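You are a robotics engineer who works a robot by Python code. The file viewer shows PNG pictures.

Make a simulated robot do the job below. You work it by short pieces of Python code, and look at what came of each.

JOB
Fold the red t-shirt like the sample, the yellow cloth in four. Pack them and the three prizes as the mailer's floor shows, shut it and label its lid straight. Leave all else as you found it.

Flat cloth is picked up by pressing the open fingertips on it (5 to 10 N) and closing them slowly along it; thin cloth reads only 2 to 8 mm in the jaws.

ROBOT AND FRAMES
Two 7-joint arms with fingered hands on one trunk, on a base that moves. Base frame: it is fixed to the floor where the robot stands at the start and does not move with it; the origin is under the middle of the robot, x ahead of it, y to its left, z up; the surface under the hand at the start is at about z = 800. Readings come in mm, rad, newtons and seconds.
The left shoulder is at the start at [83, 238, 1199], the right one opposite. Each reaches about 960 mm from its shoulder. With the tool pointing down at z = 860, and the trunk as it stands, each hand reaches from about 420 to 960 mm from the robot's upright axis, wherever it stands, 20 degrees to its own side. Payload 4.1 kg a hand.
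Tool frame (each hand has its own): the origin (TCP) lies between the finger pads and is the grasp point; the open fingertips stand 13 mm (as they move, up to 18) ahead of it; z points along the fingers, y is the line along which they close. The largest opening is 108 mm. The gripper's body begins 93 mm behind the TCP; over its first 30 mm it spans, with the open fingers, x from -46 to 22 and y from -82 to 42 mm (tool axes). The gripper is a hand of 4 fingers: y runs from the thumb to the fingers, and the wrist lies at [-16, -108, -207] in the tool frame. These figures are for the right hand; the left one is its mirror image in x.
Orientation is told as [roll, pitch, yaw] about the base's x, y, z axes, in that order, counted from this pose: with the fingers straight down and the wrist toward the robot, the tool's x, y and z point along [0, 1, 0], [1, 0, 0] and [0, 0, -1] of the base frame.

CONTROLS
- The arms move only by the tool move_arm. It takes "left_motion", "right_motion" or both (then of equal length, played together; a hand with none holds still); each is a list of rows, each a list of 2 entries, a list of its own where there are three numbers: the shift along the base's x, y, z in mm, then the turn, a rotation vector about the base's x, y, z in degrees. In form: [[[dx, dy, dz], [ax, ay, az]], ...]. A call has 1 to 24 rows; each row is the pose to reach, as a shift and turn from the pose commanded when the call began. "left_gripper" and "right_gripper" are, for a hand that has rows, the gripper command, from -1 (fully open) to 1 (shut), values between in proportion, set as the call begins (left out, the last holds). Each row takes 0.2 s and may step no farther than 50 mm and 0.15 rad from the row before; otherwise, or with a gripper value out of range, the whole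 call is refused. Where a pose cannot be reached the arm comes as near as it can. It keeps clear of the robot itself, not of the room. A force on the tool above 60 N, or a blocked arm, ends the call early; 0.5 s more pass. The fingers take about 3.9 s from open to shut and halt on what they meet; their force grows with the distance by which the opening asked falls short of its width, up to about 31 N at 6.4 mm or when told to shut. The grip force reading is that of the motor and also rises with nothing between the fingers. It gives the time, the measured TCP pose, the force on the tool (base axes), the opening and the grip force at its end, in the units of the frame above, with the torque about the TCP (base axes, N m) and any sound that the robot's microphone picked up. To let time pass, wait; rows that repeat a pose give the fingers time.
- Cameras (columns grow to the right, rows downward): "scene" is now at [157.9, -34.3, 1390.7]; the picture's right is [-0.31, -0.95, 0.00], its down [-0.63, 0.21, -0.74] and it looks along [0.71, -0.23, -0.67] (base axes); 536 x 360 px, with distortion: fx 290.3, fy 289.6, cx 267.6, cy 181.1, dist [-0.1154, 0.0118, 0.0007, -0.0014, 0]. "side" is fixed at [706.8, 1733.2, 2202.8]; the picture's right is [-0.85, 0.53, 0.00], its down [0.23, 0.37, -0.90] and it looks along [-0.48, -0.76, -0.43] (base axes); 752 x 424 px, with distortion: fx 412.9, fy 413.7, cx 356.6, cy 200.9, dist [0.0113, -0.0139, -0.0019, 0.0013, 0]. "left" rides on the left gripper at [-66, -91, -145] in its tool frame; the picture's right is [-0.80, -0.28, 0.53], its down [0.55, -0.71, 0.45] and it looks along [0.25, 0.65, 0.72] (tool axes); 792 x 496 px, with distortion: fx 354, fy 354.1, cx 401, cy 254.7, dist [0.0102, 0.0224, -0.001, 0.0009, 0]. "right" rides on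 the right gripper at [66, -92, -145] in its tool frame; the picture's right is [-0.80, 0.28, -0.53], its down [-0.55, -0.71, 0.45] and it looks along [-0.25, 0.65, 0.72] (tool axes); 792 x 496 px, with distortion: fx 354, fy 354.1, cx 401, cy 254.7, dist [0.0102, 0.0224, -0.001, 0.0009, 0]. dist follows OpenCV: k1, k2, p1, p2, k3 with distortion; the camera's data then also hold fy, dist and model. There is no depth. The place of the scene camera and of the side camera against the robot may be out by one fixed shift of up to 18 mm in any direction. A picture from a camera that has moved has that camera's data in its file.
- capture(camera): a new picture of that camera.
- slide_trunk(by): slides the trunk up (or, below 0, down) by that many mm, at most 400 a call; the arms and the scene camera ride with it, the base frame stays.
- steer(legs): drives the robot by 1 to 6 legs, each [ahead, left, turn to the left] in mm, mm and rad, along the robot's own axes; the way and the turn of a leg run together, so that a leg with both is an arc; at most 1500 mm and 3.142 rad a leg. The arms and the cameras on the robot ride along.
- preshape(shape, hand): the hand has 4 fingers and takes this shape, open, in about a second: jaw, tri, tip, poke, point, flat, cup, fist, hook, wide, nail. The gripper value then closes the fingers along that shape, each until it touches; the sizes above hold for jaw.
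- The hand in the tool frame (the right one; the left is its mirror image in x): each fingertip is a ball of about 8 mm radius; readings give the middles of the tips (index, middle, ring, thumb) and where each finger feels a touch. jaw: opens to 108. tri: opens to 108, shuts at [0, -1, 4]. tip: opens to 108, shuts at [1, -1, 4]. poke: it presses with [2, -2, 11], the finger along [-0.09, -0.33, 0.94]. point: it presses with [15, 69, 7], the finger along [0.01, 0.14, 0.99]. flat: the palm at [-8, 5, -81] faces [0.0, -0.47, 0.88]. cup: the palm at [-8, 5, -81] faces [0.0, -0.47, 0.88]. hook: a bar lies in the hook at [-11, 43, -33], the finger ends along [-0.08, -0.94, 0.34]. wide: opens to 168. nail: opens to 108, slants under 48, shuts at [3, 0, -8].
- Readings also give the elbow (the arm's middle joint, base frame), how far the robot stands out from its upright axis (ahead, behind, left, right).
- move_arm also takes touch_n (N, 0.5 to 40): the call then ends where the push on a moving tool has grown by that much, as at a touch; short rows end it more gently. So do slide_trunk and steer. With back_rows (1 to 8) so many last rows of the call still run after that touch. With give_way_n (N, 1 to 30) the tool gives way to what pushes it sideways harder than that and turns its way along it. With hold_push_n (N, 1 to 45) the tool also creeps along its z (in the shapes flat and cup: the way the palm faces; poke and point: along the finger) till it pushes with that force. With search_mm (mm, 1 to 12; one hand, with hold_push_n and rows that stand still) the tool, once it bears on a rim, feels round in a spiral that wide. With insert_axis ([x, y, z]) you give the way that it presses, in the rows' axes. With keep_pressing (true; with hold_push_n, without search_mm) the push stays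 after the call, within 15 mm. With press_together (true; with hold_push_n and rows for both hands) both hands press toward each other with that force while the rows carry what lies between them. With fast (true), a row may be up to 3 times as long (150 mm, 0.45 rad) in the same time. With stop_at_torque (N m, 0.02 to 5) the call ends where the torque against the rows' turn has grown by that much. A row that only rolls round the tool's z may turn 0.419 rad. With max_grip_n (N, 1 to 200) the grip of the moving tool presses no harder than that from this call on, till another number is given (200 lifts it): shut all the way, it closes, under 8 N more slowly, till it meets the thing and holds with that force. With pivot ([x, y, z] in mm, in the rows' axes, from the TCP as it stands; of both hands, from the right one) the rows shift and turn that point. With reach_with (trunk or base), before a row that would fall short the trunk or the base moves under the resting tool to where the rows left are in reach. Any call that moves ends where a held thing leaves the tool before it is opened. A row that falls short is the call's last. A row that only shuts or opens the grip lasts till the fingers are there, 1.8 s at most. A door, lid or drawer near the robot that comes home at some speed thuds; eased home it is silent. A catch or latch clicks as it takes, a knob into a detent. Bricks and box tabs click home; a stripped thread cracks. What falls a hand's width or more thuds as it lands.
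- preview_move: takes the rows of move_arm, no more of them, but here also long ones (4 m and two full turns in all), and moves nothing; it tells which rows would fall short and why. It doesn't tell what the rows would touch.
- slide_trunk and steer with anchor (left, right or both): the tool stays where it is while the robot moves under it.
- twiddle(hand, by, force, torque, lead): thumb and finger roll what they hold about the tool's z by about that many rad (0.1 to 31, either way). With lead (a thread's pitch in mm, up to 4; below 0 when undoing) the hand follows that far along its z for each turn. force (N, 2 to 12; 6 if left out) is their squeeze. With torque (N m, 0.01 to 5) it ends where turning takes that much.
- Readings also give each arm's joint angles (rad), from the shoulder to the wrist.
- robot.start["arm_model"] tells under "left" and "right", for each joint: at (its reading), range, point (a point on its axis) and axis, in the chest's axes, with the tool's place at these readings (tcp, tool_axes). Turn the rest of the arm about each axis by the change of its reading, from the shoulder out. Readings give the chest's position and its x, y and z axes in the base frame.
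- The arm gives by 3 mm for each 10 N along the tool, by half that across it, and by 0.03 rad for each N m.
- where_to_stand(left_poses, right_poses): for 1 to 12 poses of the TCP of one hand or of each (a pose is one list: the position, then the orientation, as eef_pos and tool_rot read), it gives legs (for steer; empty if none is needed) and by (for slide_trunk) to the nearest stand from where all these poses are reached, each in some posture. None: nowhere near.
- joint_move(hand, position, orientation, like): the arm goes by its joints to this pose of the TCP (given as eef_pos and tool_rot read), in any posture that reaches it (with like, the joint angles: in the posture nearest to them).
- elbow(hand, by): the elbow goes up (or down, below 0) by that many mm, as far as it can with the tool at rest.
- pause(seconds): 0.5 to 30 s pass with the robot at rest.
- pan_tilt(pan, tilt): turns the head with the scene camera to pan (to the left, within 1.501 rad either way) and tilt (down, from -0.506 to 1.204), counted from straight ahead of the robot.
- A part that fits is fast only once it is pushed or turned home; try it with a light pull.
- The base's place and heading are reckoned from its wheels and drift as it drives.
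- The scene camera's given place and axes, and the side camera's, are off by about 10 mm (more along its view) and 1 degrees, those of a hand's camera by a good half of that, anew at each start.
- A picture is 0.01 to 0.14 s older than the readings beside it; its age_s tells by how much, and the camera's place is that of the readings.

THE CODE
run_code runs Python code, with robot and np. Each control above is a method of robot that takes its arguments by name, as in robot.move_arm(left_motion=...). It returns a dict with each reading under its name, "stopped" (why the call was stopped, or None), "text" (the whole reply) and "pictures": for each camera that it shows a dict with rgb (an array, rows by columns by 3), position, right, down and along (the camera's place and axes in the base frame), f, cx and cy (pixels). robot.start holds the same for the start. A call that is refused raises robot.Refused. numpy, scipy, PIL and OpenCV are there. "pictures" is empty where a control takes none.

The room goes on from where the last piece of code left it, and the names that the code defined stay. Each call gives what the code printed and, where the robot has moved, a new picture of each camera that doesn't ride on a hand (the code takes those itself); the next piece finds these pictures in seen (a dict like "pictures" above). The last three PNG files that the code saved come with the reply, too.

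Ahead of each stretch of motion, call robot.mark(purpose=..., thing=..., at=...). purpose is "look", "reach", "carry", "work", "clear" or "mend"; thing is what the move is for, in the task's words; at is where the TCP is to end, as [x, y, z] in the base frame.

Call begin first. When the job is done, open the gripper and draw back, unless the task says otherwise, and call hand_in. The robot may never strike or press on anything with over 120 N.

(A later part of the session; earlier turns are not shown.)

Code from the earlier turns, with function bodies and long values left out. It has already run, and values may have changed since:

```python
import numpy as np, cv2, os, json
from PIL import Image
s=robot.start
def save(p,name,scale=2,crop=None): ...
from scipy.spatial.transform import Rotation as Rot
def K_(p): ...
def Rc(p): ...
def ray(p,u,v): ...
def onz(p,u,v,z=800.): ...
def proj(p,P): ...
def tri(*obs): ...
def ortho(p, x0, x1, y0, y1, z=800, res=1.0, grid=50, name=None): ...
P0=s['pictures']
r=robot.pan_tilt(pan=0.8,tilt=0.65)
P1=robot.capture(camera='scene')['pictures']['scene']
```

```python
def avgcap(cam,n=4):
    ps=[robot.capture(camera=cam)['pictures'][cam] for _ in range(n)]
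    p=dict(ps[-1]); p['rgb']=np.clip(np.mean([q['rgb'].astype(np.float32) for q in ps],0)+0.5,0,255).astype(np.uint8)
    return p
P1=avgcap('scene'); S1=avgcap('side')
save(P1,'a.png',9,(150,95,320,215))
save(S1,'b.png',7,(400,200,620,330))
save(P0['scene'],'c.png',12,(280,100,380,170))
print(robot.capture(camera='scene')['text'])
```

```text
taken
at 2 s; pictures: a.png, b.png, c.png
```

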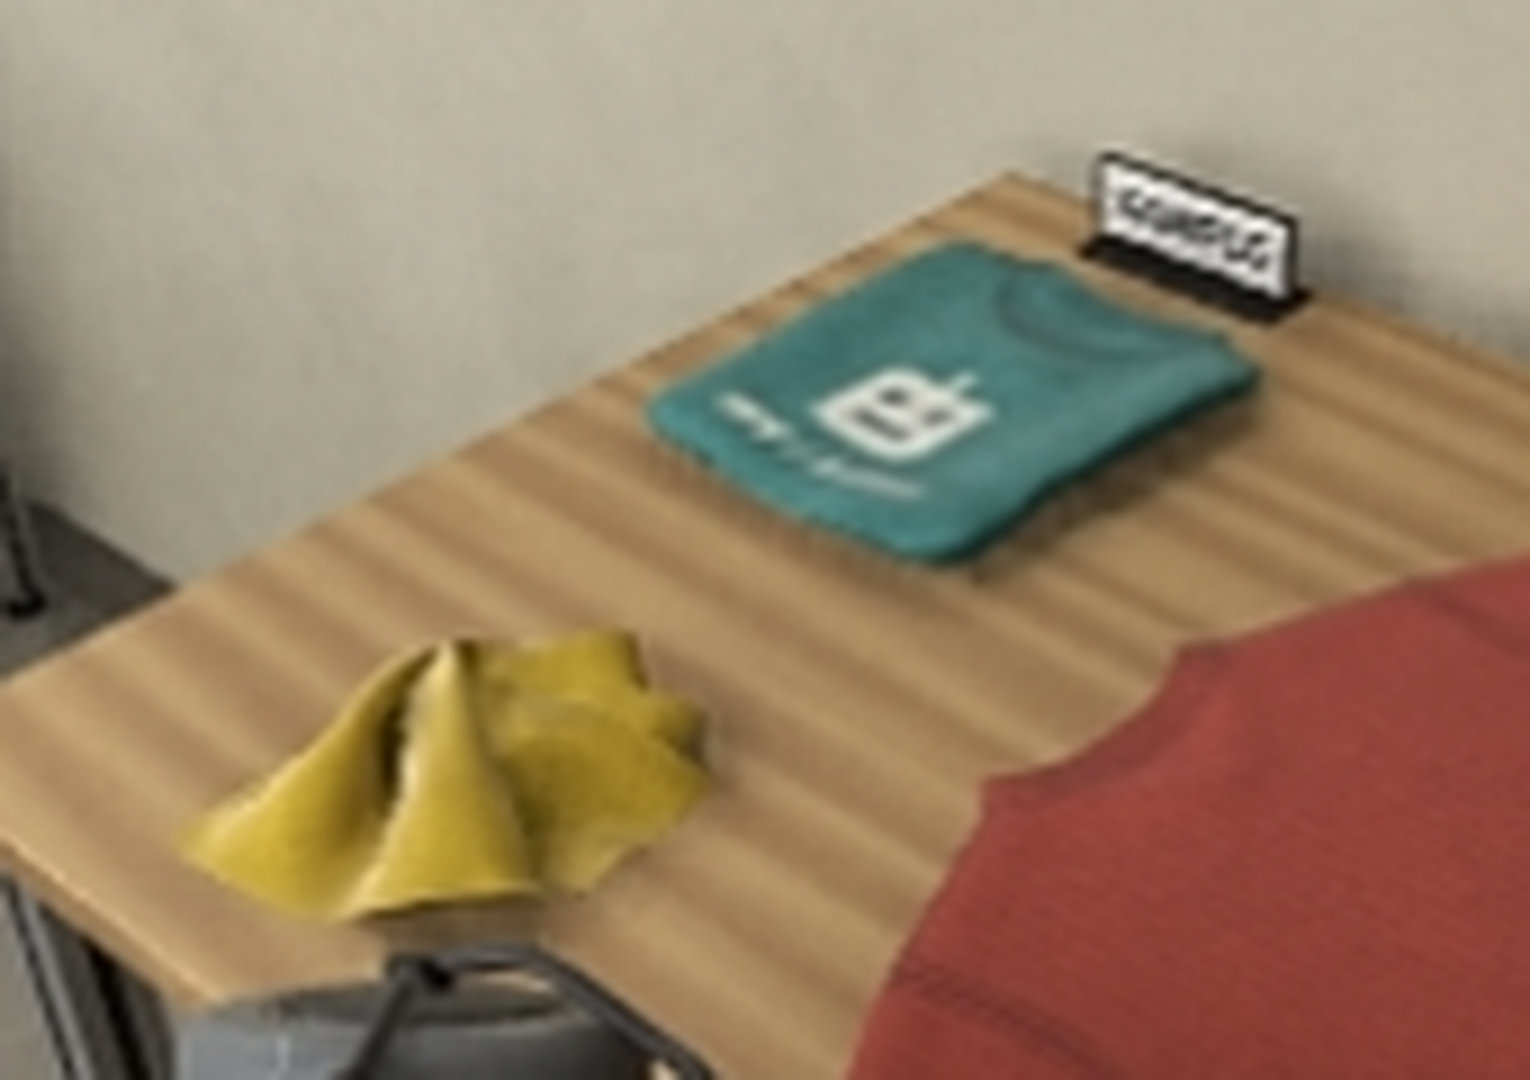

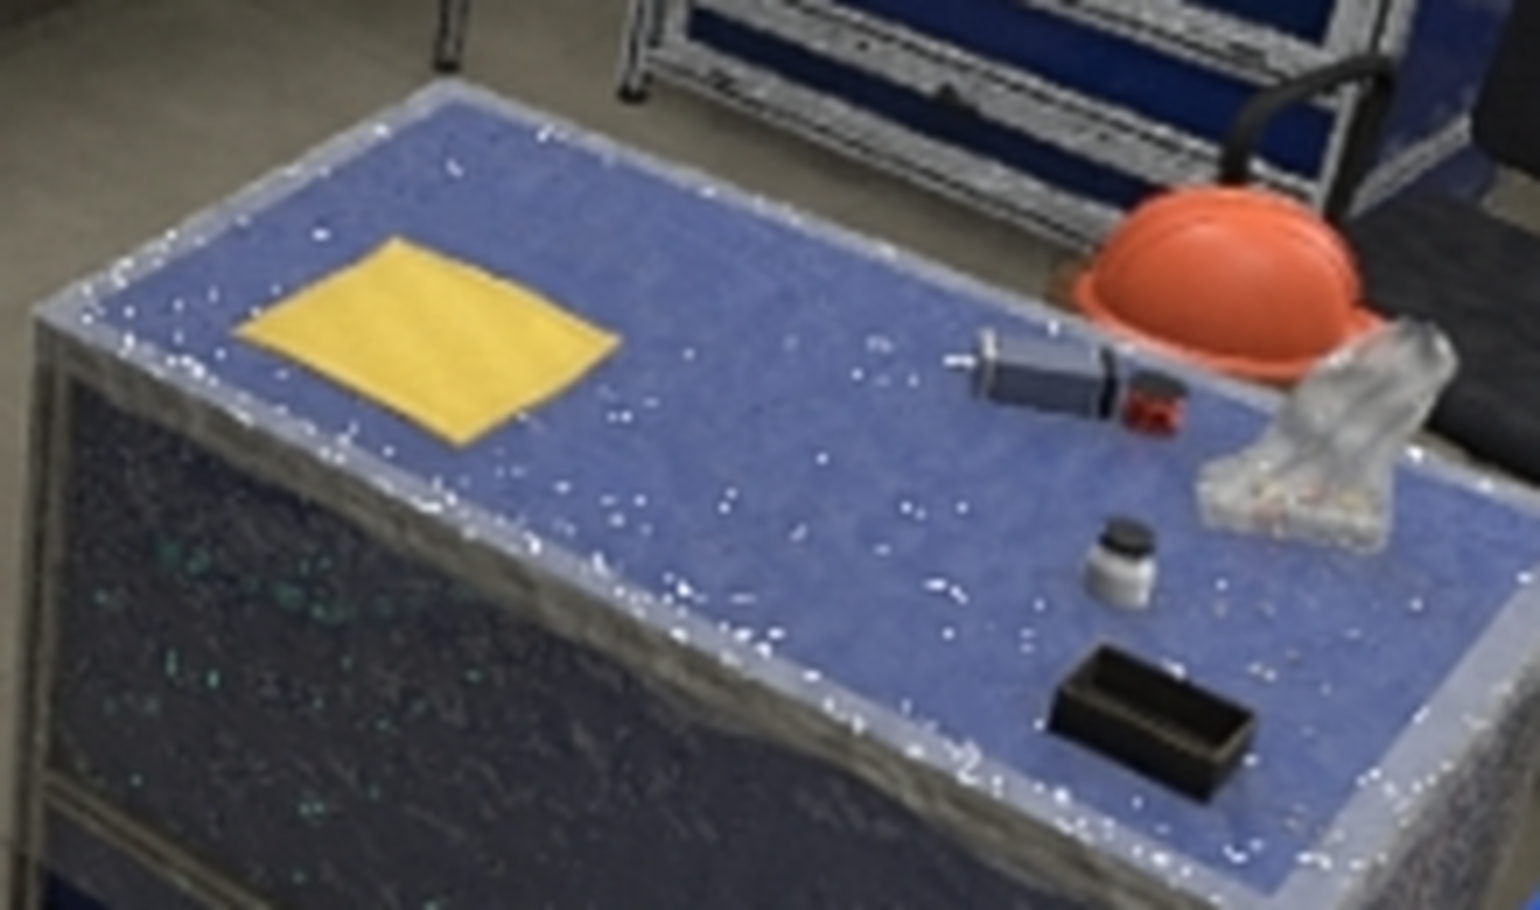

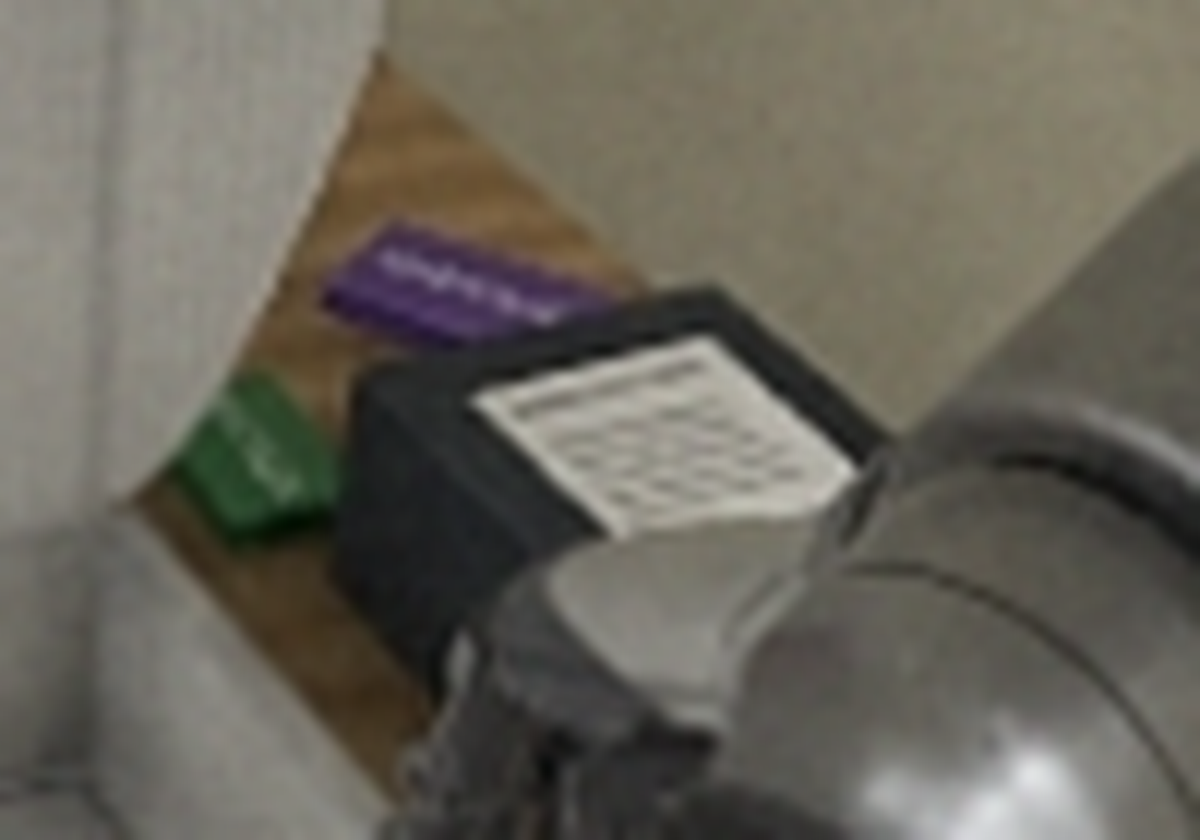

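```python
TH=0.10
def uv(P,th=None):
    th=TH if th is None else th
    P=np.array(P,float); c,s_=np.cos(th),np.sin(th)
    return np.array([P[0]*c+P[1]*s_,-P[0]*s_+P[1]*c,*P[2:]])
def xy(Q,th=None):
    return uv(Q,-(TH if th is None else th))
sc=P0['scene'];sd=P0['side'];L=P0['left'];R=P0['right']
def px(a,b,k,ox=0,oy=0): return ((a+0.5)/k-0.5+ox,(b+0.5)/k-0.5+oy)
pts={
'FL bottom':[(sc,*px(530,857,3)),(L,*px(1303,695,2)),(sd,*px(1060,632,6,30,220))],
'FL top':[(sc,*px(505,800,3)),(L,*px(1292,592,2))],
'BL top':[(sc,*px(449,535,3)),(L,*px(806,176,2)),(sd,*px(660,715,6,30,220))],
'BR top':[(sc,*px(872,427,3)),(R,*px(903,260,2))],
'FR bottom':[(sc,*px(1018,678,3)),(R,*px(672,884,2))],
'hem near':[(sc,*px(414,800,3)),(L,*px(964,632,2)),(sd,*px(995,730,6,30,220))],
'hem far':[(sc,*px(381,518,3)),(L,*px(707,261,2)),(sd,*px(468,970,6,30,220))],
}
for k,o in pts.items():
    X,e=tri(*o); print(k,X,uv(X),e)
for k,(p,a,b) in {'hem near L':(L,964,632),'hem far L':(L,707,261),'FL bottom L':(L,1303,695),'FR bottom R':(R,672,884)}.items():
    print(k,uv(onz(p,*px(a,b,2),800)))
# lid plane from side cam: top edge
for nm,o in {'lid top right':[(sc,*px(872,60,3)),(sd,*px(435,92,6,30,220))]}.items():
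    X,e=tri(*o); print(nm,X,uv(X),e)
```

```text
FL bottom [504.   58.5 815.8] [507.3   7.9 815.8] [3.7, 1.1, 2.6]
FL top [504.5  57.2 894.6] [507.7   6.5 894.6] [1.7, 1.7]
BL top [782.2  86.3 893.1] [787.    7.8 893.1] [7.9, 5.8, 2.5]
BR top [ 827.4 -323.5  890.9] [ 791.  -404.5  890.9] [6.7, 6.7]
FR bottom [ 533.5 -342.5  837. ] [ 496.6 -394.1  837. ] [0.7, 0.7]
hem near [574.1 138.  816. ] [585.  80. 816.] [5.8, 2.7, 4.6]
hem far [930.5 175.  814.7] [943.3  81.2 814.7] [10.0, 5.7, 4.5]
hem near L [591.1  80.  800. ]
hem far L [959.6  84.1 800. ]
FL bottom L [509.6   5.9 800. ]
FR bottom R [ 503.4 -407.9  800. ]
lid top right [ 820.9 -304.4 1236.5] [ 786.5 -384.8 1236.5] [6.2, 6.2]
at 2 s; pictures: none, as the robot has not moved
```

```python
R0=np.array([[0,1,0],[1,0,0],[0,0,-1.]]).T
def Rrpy(rpy): return Rot.from_euler('xyz',rpy).as_matrix()@R0
def rpyR(R): return Rot.from_matrix(R@R0.T).as_euler('xyz')
AM=s['arm_model']
def fk(h,q):
    m=AM[h]; R=np.eye(3); t=np.zeros(3); pts=[];axs=[]
    for i in range(7):
        a=np.array(m['axis'][i]);a=a/np.linalg.norm(a);p=np.array(m['point'][i])
        pts.append(R@p+t);axs.append(R@a)
        Ri=Rot.from_rotvec(a*(q[i]-m['at'][i])).as_matrix()
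        t=R@(p-Ri@p)+t; R=R@Ri
    return R@np.array(m['tcp'])+t, R@np.array(m['tool_axes']).T, np.array(pts), np.array(axs)
def Rz(a): return Rot.from_euler('z',a).as_matrix()
def ik(h,P,Rt,stand,q0,it=150,wn=0.02):
    # stand=(x,y,heading,chest z)
    Rb=Rz(stand[2]); c=np.array([stand[0],stand[1],stand[3]])+Rb@np.array([4.,0,0])
    Pc=Rb.T@(np.array(P)-c); Rc_=Rb.T@Rt
    q=np.array(q0,float); rg=np.array(AM[h]['range']); mid=rg.mean(1); half=(rg[:,1]-rg[:,0])/2
    for k in range(it):
        p,R,pts,axs=fk(h,q)
        e=np.r_[(Pc-p)/300,Rot.from_matrix(Rc_@R.T).as_rotvec()]
        J=np.vstack([np.cross(axs,p-pts).T/300,axs.T])
        Ji=J.T@np.linalg.inv(J@J.T+0.002*np.eye(6))
        g=-((q-mid)/half)**7
        dq=Ji@e+(np.eye(7)-Ji@J)@g*wn*(k<it-15)*5
        n=np.abs(dq).max()
        if n>0.2:dq*=0.2/n
        q=np.clip(q+dq,rg[:,0]+0.03,rg[:,1]-0.03)
    p,R,pts,axs=fk(h,q)
    return q,np.linalg.norm(Pc-p),np.degrees(np.linalg.norm(Rot.from_matrix(Rc_@R.T).as_rotvec())),(pts@Rb.T+c)
def RT(yaw=0,pitch=0,roll=0):
    # degrees; yaw relative to the table; pitch>0: fingers point forward; roll>0: fingers point to the left
    return Rz(TH+np.radians(yaw))@Rot.from_euler('y',-np.radians(pitch)).as_matrix()@Rot.from_euler('x',np.radians(roll)).as_matrix()@R0
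QL=np.array(s['left_joint angles']);QR=np.array(s['right_joint angles'])
def chk(h,U,ypr,st,q0=None):
    b=xy([st[0],st[1]]); q0=(QL if h=='left' else QR) if q0 is None else q0
    q,ep,er,pts=ik(h,xy(U),RT(*ypr),(b[0],b[1],TH+st[2],st[3]),q0)
    print(h,U,ypr,'err %.0f %.0f'%(ep,er),'q',np.round(q,2).tolist(),'elb',uv(pts[3]).round(),'wr',uv(pts[5]).round())
    return q
for st in [(130,320,0,1195),(110,320,0,1260),(140,320,0,1300)]:
    print(st)
    chk('left',[1040,440,815],(0,0,0),st)
    chk('right',[940,115,815],(-30,0,0),st)
    chk('left',[715,440,825],(0,30,0),st)
    chk('left',[515,440,815],(0,0,0),st)
    chk('left',[515,440,815],(-25,0,0),st)
    chk('right',[610,110,815],(0,0,0),st)
    chk('left',[840,440,825],(0,-20,0),st)
    chk('right',[740,110,825],(0,-20,0),st)
```

```text
(130, 320, 0, 1195)
left [1040, 440, 815] (0, 0, 0) err 16 0 q [1.37, 0.2, -1.85, 0.42, 1.56, -0.6, 0.74] elb [ 590.  513. 1114.] wr [ 917.  461. 1018.]
right [940, 115, 815] (-30, 0, 0) err 0 0 q [0.84, 0.22, -0.47, 1.06, 0.02, -1.38, 1.06] elb [519.  56. 968.] wr [ 838.  155. 1022.]
left [715, 440, 825] (0, 30, 0) err 0 0 q [0.33, 0.57, -1.0, 2.02, -0.52, -1.24, 1.31] elb [346. 737. 886.] wr [518. 456. 950.]
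left [515, 440, 815] (0, 0, 0) err 0 0 q [-0.09, 0.18, -0.79, 2.44, -0.38, -1.76, 0.62] elb [189. 604. 814.] wr [ 407.  456. 1022.]
left [515, 440, 815] (-25, 0, 0) err 27 4 q [0.21, 0.73, -1.03, 2.48, 0.06, -1.52, 0.87] elb [295. 790. 902.] wr [ 435.  500. 1005.]
right [610, 110, 815] (0, 0, 0) err 0 0 q [0.09, 0.48, -0.55, 2.35, 0.05, -1.65, 0.73] elb [266. -79. 852.] wr [ 502.   94. 1022.]
left [840, 440, 825] (0, -20, 0) err 0 0 q [1.07, 0.59, -1.13, 1.45, 0.96, -1.35, 1.04] elb [ 555.  686. 1071.] wr [ 809.  456. 1057.]
right [740, 110, 825] (0, -20, 0) err 0 0 q [0.82, 0.87, -1.0, 1.9, 0.89, -1.44, 1.11] elb [ 475. -156. 1050.] wr [ 709.   94. 1056.]
(110, 320, 0, 1260)
left [1040, 440, 815] (0, 0, 0) err 58 2 q [1.29, 0.2, -1.99, 0.46, 1.54, -0.46, 0.88] elb [ 561.  525. 1146.] wr [ 874.  474. 1013.]
right [940, 115, 815] (-30, 0, 0) err 0 0 q [0.89, 0.17, -0.53, 0.75, 0.03, -1.14, 1.12] elb [ 509.   81. 1045.] wr [ 838.  155. 1022.]
left [715, 440, 825] (0, 30, 0) err 0 0 q [0.31, 0.54, -1.01, 1.8, -0.61, -1.08, 1.43] elb [320. 726. 942.] wr [518. 456. 950.]
left [515, 440, 815] (0, 0, 0) err 0 0 q [0.11, 0.54, -1.04, 2.3, -0.23, -1.6, 1.13] elb [240. 731. 922.] wr [ 407.  456. 1022.]
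left [515, 440, 815] (-25, 0, 0) err 0 0 q [0.26, 0.8, -1.16, 2.35, 0.0, -1.28, 0.99] elb [289. 808. 987.] wr [ 424.  500. 1022.]
right [610, 110, 815] (0, 0, 0) err 0 0 q [0.03, 0.4, -0.53, 2.16, -0.02, -1.44, 0.66] elb [222. -54. 903.] wr [ 502.   94. 1022.]
left [840, 440, 825] (0, -20, 0) err 0 0 q [0.98, 0.45, -1.04, 1.21, 0.84, -1.28, 0.9] elb [ 525.  645. 1088.] wr [ 809.  456. 1057.]
right [740, 110, 825] (0, -20, 0) err 0 0 q [0.65, 0.65, -0.8, 1.69, 0.69, -1.47, 0.89] elb [ 433. -105. 1030.] wr [ 709.   94. 1056.]
(140, 320, 0, 1300)
left [1040, 440, 815] (0, 0, 0) err 42 1 q [1.25, 0.17, -2.09, 0.44, 1.54, -0.4, 0.96] elb [ 583.  520. 1166.] wr [ 890.  470. 1019.]
right [940, 115, 815] (-30, 0, 0) err 0 0 q [0.78, 0.17, -0.53, 0.84, -0.03, -1.13, 1.15] elb [ 512.   71. 1052.] wr [ 838.  155. 1022.]
left [715, 440, 825] (0, 30, 0) err 0 0 q [0.23, 0.53, -1.04, 1.75, -0.73, -1.03, 1.52] elb [319. 724. 970.] wr [518. 456. 950.]
left [515, 440, 815] (0, 0, 0) err 0 0 q [0.01, 0.55, -1.09, 2.24, -0.33, -1.49, 1.17] elb [231. 736. 960.] wr [ 407.  456. 1022.]
left [515, 440, 815] (-25, 0, 0) err 0 0 q [0.16, 0.78, -1.2, 2.29, -0.13, -1.2, 1.01] elb [ 282.  806. 1015.] wr [ 424.  500. 1022.]
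right [610, 110, 815] (0, 0, 0) err 0 0 q [-0.08, 0.37, -0.54, 2.12, -0.1, -1.33, 0.64] elb [205. -42. 937.] wr [ 502.   94. 1022.]
left [840, 440, 825] (0, -20, 0) err 0 0 q [0.89, 0.45, -1.05, 1.28, 0.76, -1.26, 0.95] elb [ 534.  655. 1099.] wr [ 809.  456. 1057.]
right [740, 110, 825] (0, -20, 0) err 0 0 q [0.51, 0.58, -0.74, 1.71, 0.56, -1.48, 0.84] elb [ 425.  -94. 1030.] wr [ 709.   94. 1056.]
at 2 s; pictures: none, as the robot has not moved
```

```python
from scipy.interpolate import CubicSpline, PchipInterpolator
from scipy.spatial.transform import Slerp, RotationSpline
ST=dict(r)
def upd(r):
    global ST
    if 'left_eef_pos' in r: ST=dict(r)
    return r
def pose(h): return np.array(ST[h+'_eef_pos'],float), Rrpy(ST[h+'_tool_rot'])
def ypr(R):
    M=Rz(-TH)@R@R0.T; e=Rot.from_matrix(M).as_euler('ZYX',degrees=True); return np.array([e[0],-e[1],e[2]])
def show(r=None,hs=('left','right')):
    r=ST if r is None else r
    print('t',r['t'],'stopped:',r['stopped'],'| base',uv(r['robot x, y, heading'][:2]).round(),round(r['robot x, y, heading'][2]-TH,3),'chest z',r['chest position'][2])
    for h in hs:
        print(' ',h,'uvz',uv(r[h+'_eef_pos']),'ypr',ypr(Rrpy(r[h+'_tool_rot'])),'F',uv(r[h+'_contact_force']),'w',r[h+'_gripper_width'],'g',r[h+'_grasp_force'],'elb',uv(r[h+'_elbow']).round(),'q',np.round(r[h+'_joint angles'],2).tolist())
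    known=set(s.keys())
    for k in r:
        if k not in known: print('   ',k,':',r[k])
def gv(w): return float(np.clip(1-w/54.,-1,1))
def W(u,v,z,yaw=0,pitch=0,roll=0): return (xy([u,v,z]),RT(yaw,pitch,roll))
def plan(paths,step=40,astep=0.12,ease=True,n=None,smooth=True):
    # paths: {hand:[(P,R),...]} the same number of waypoints for each hand; starts from the present pose
    full={h:[pose(h)]+list(w) for h,w in paths.items()}
    m=len(next(iter(full.values())))
    seg=np.zeros(m-1)
    for h,w in full.items():
        for i in range(m-1):
            seg[i]=max(seg[i],np.linalg.norm(w[i+1][0]-w[i][0])/step,np.linalg.norm(Rot.from_matrix(w[i+1][1]@w[i][1].T).as_rotvec())/astep,0.05)
    tk=np.r_[0,np.cumsum(seg)]
    N=n or max(1,int(np.ceil(tk[-1]*(1.15 if ease else 1))))
    while True:
        x=np.arange(1,N+1)/N
        if ease and N>3: x=x-0.35*np.sin(2*np.pi*x)/(2*np.pi)
        tt=np.clip(x*tk[-1],0,tk[-1]); out={}; ok=True
        for h,w in full.items():
            Ps=np.array([a for a,b in w]); Pu=np.array([uv(a) for a in Ps])
            pp=PchipInterpolator(tk,Pu)(tt) if (smooth and m>2) else np.stack([np.interp(tt,tk,Pu[:,k]) for k in range(3)],1)
            pp=np.array([xy(a) for a in pp])
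            rr=Slerp(tk,Rot.from_matrix(np.array([b for a,b in w])))(tt)
            P_,R_=w[0]; allp=np.vstack([P_,pp]); allr=Rot.concatenate([Rot.from_matrix(R_),rr])
            if np.linalg.norm(np.diff(allp,axis=0),axis=1).max()>49 or (allr[1:]*allr[:-1].inv()).magnitude().max()>0.147: ok=False
            out[h]=[(pp[i],rr[i].as_matrix()) for i in range(N)]
        if ok: return out
        N+=1
def torows(h,lst,base=None):
    P_,R_=pose(h) if base is None else base
    return [[np.round(a-P_,2).tolist(),np.round(Rot.from_matrix(b@R_.T).as_rotvec(degrees=True),3).tolist()] for a,b in lst]
def run(pl,lg=None,rg=None,quiet=False,**kw):
    N=len(next(iter(pl.values()))); chunks=int(np.ceil(N/24)); sz=int(np.ceil(N/chunks)); base={h:pose(h) for h in pl}
    for c in range(chunks):
        a={h+'_motion':torows(h,pl[h][c*sz:(c+1)*sz],base[h]) for h in pl}
        if c==0:
            if lg is not None:a['left_gripper']=lg
            if rg is not None:a['right_gripper']=rg
        r=upd(robot.move_arm(**a,**kw))
        if r['stopped']: break
        base={h:pl[h][min(N,(c+1)*sz)-1] for h in pl}
    if not quiet: show(r,list(pl.keys()))
    return r
def go(left=None,right=None,step=40,astep=0.12,ease=True,n=None,smooth=True,hold=0,**kw):
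    paths={h:w for h,w in (('left',left),('right',right)) if w is not None}
    pl=plan(paths,step,astep,ease,n,smooth)
    if hold: pl={h:l+[l[-1]]*hold for h,l in pl.items()}
    return run(pl,**kw)
def prev(left=None,right=None):
    a={h+'_motion':torows(h,w) for h,w in (('left',left),('right',right)) if w is not None}
    r=robot.preview_move(**a); print(r['text']); return r
def leg_to(u,v,dh=0.):
    x,y,hd=ST['robot x, y, heading']; D=Rz(-hd)[:2,:2]@(xy([u,v])-np.array([x,y])); th=TH+dh-hd
    if abs(th)<1e-4: return [float(D[0]),float(D[1]),0.]
    M=np.array([[np.sin(th),-(1-np.cos(th))],[1-np.cos(th),np.sin(th)]])/th
    a=np.linalg.solve(M,D); return [float(a[0]),float(a[1]),float(th)]
def mark(p,t,U=None,h='left'):
    robot.mark(purpose=p,thing=t,at=[float(round(a,1)) for a in (pose(h)[0] if U is None else xy(U))])
def orthoT(p,u0,u1,v0,v1,z=800,res=1.0,grid=50,name=None):
    q=dict(p); Rm=Rz(-TH)
    for k in ('position','right','down','along'): q[k]=Rm@np.array(p[k],float)
    return ortho(q,u0,u1,v0,v1,z,res,grid,name)
def cap(c,n=3): return avgcap(c,n)
mark('reach','red t-shirt',[655,140,965],'right')
r=go(left=[(np.array([520,150,965.]),R0)],right=[(np.array([560,-300,950.]),Rz(-0.1)@R0),(np.array([500,-190,965.]),Rz(-0.35)@R0)][1:],lg=gv(40),rg=gv(34))
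print(r['left_fingertips'],r['right_fingertips'])
lg_=leg_to(155,330);print(lg_)
r=upd(robot.steer(legs=[lg_]));show(r);print(r['text'][:200])
r=upd(robot.pan_tilt(pan=0.25,tilt=0.80))
P2=cap('scene');save(P2,'a.png',3)
orthoT(P2,400,1200,-100,1000,800,0.8,50,'b.png');
```

```text
t 3.9 stopped: None | base [-0.  2.] -0.102 chest z 1195.4
  left uvz [531.4  98.2 965.7] ypr [-5.7 -0.1  0. ] F [ 1.5 -0.8  0. ] w 40.5 g 0.1 elb [376. 414. 998.] q [0.71, 0.74, -0.77, 2.48, 0.53, -1.95, 1.29]
  right uvz [ 488.8 -259.2  957.9] ypr [-22.7   0.2   0.1] F [ 1.   0.3 -1.1] w 31.9 g 0.0 elb [ 263. -518. 1021.] q [0.69, 0.87, -0.8, 2.52, 0.53, -2.01, 1.56]
    right hand out of reach, approached as far as the arm can : row 5 (row 5: joint 4, 6 at its end (1 is at the shoulder); short by 24.0 mm and 0.052 rad)
    left joints allow a turn about the tool's z of : [4.712, -1.222]
    right joints allow a turn about the tool's z of : [0.0, -4.887]
[[-8.1, 26.8, 4.2], [10.0, 27.8, 6.0], [27.4, 29.0, 0.0], [2.0, -28.2, 3.4]] [[7.4, 23.7, 5.6], [-10.4, 23.4, 3.9], [-27.0, 25.5, -0.4], [-0.8, -24.1, 3.0]]
[138.33238140175487, 335.5008507350671, 0.10200000000000001]
t 6.6 stopped: None | base [150. 320.] 0.009 chest z 1195.4
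  left uvz [670.  475.8 965.1] ypr [ 0.3 -0.2  0. ] F [-0.4 -0.5 -0.6] w 40.5 g 0.1 elb [482. 773. 998.] q [0.71, 0.74, -0.77, 2.48, 0.53, -1.94, 1.29]
  right uvz [665.1 115.8 958.4] ypr [-16.7  -0.1  -0.1] F [ 0.4 -1.   0.4] w 32.1 g 0.0 elb [ 468. -166. 1022.] q [0.69, 0.87, -0.8, 2.52, 0.54, -2.02, 1.56]
t: 6.6
left_eef_pos: [619.2, 540.3, 965.1]
left_tool_rot: [0.0, 0.003, 0.105]
left_contact_force: [-0.4, -0.5, -0.6]
left_torque: [0.02, -0.11, 0.0]
left_gripper_width: 40.5
left_grasp_force: 0.1
left
at 8 s; pictures: scene, side, a.png, b.png
```

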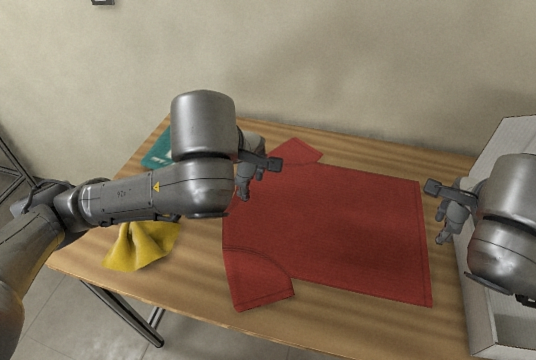

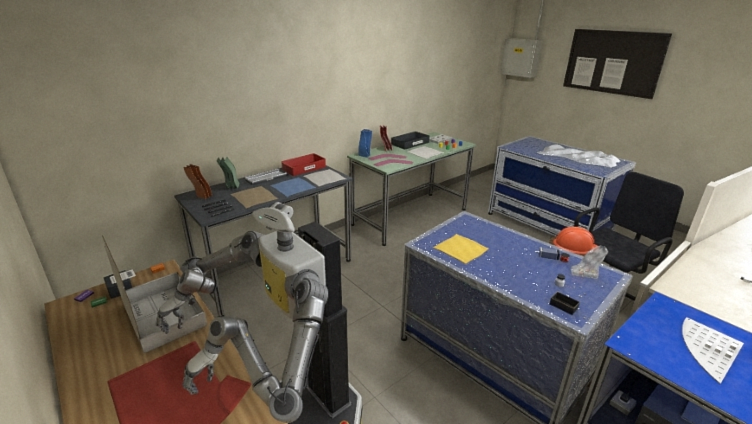

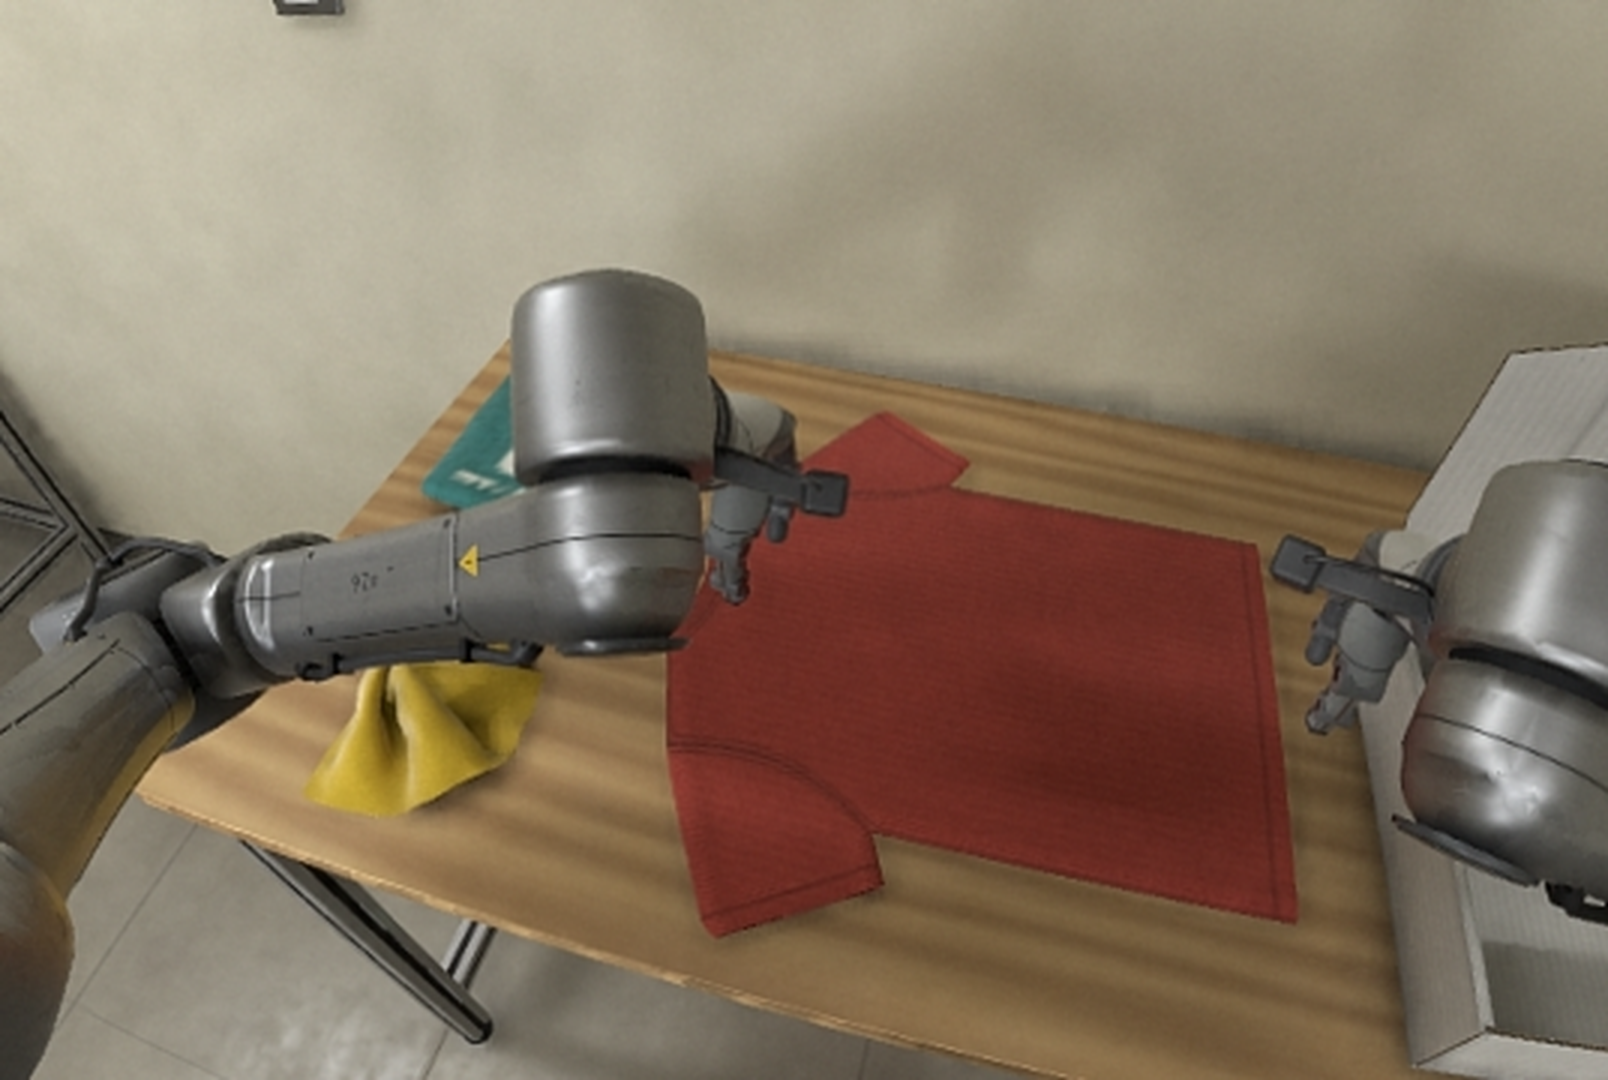

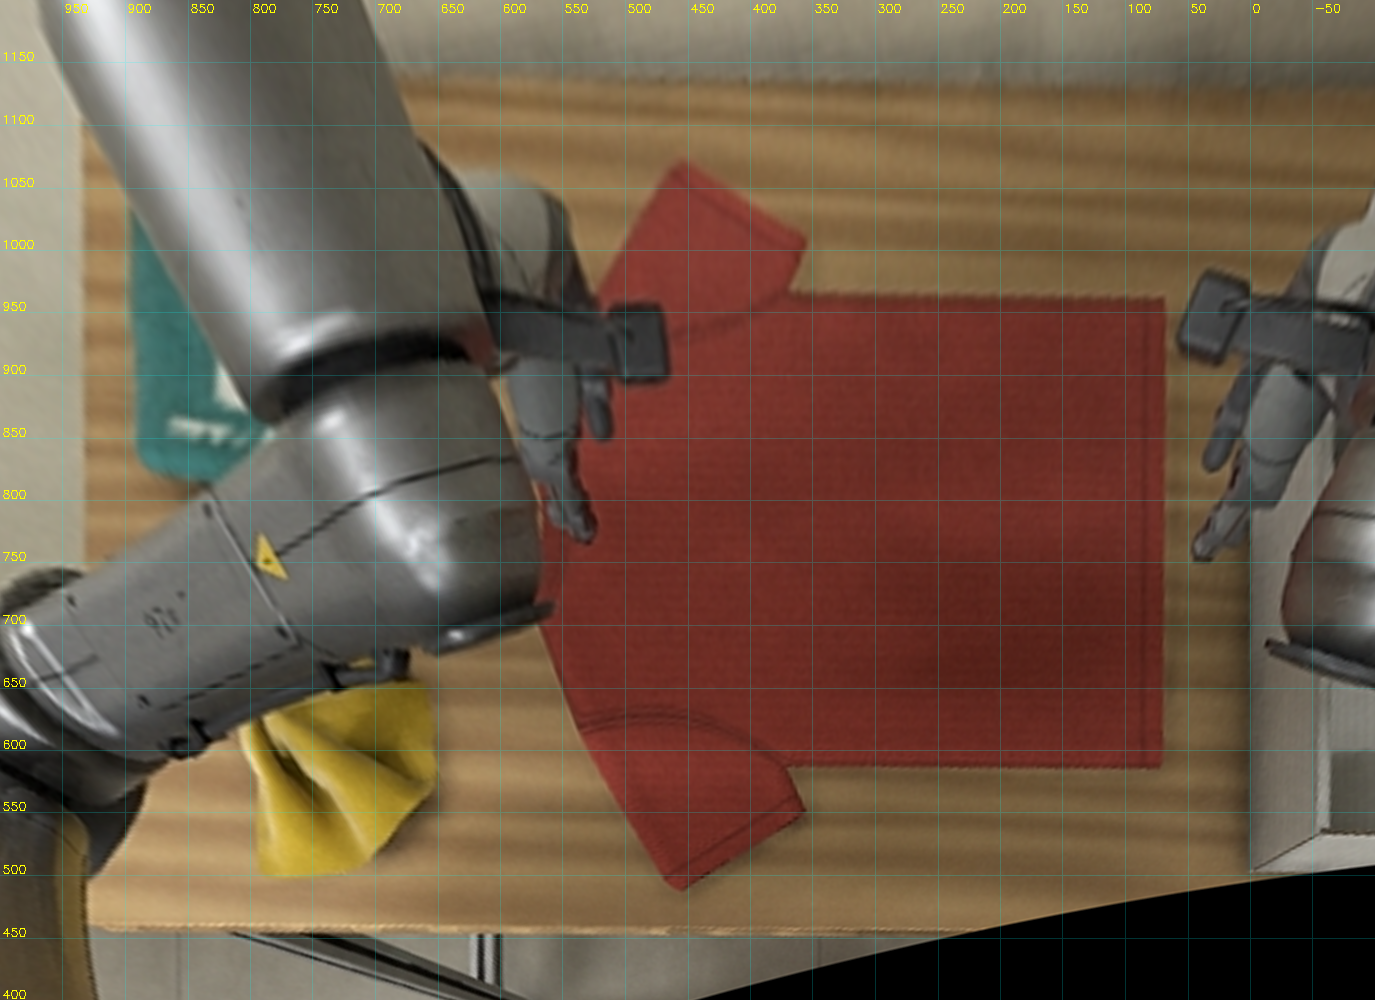

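```python
L2=cap('left');R2=cap('right');ST2=dict(ST)
save(L2,'a.png',2);save(R2,'b.png',2)
save(cap('side'),'c.png',6,(30,220,290,424))
```

```text
at 8 s; pictures: a.png, b.png, c.png
```

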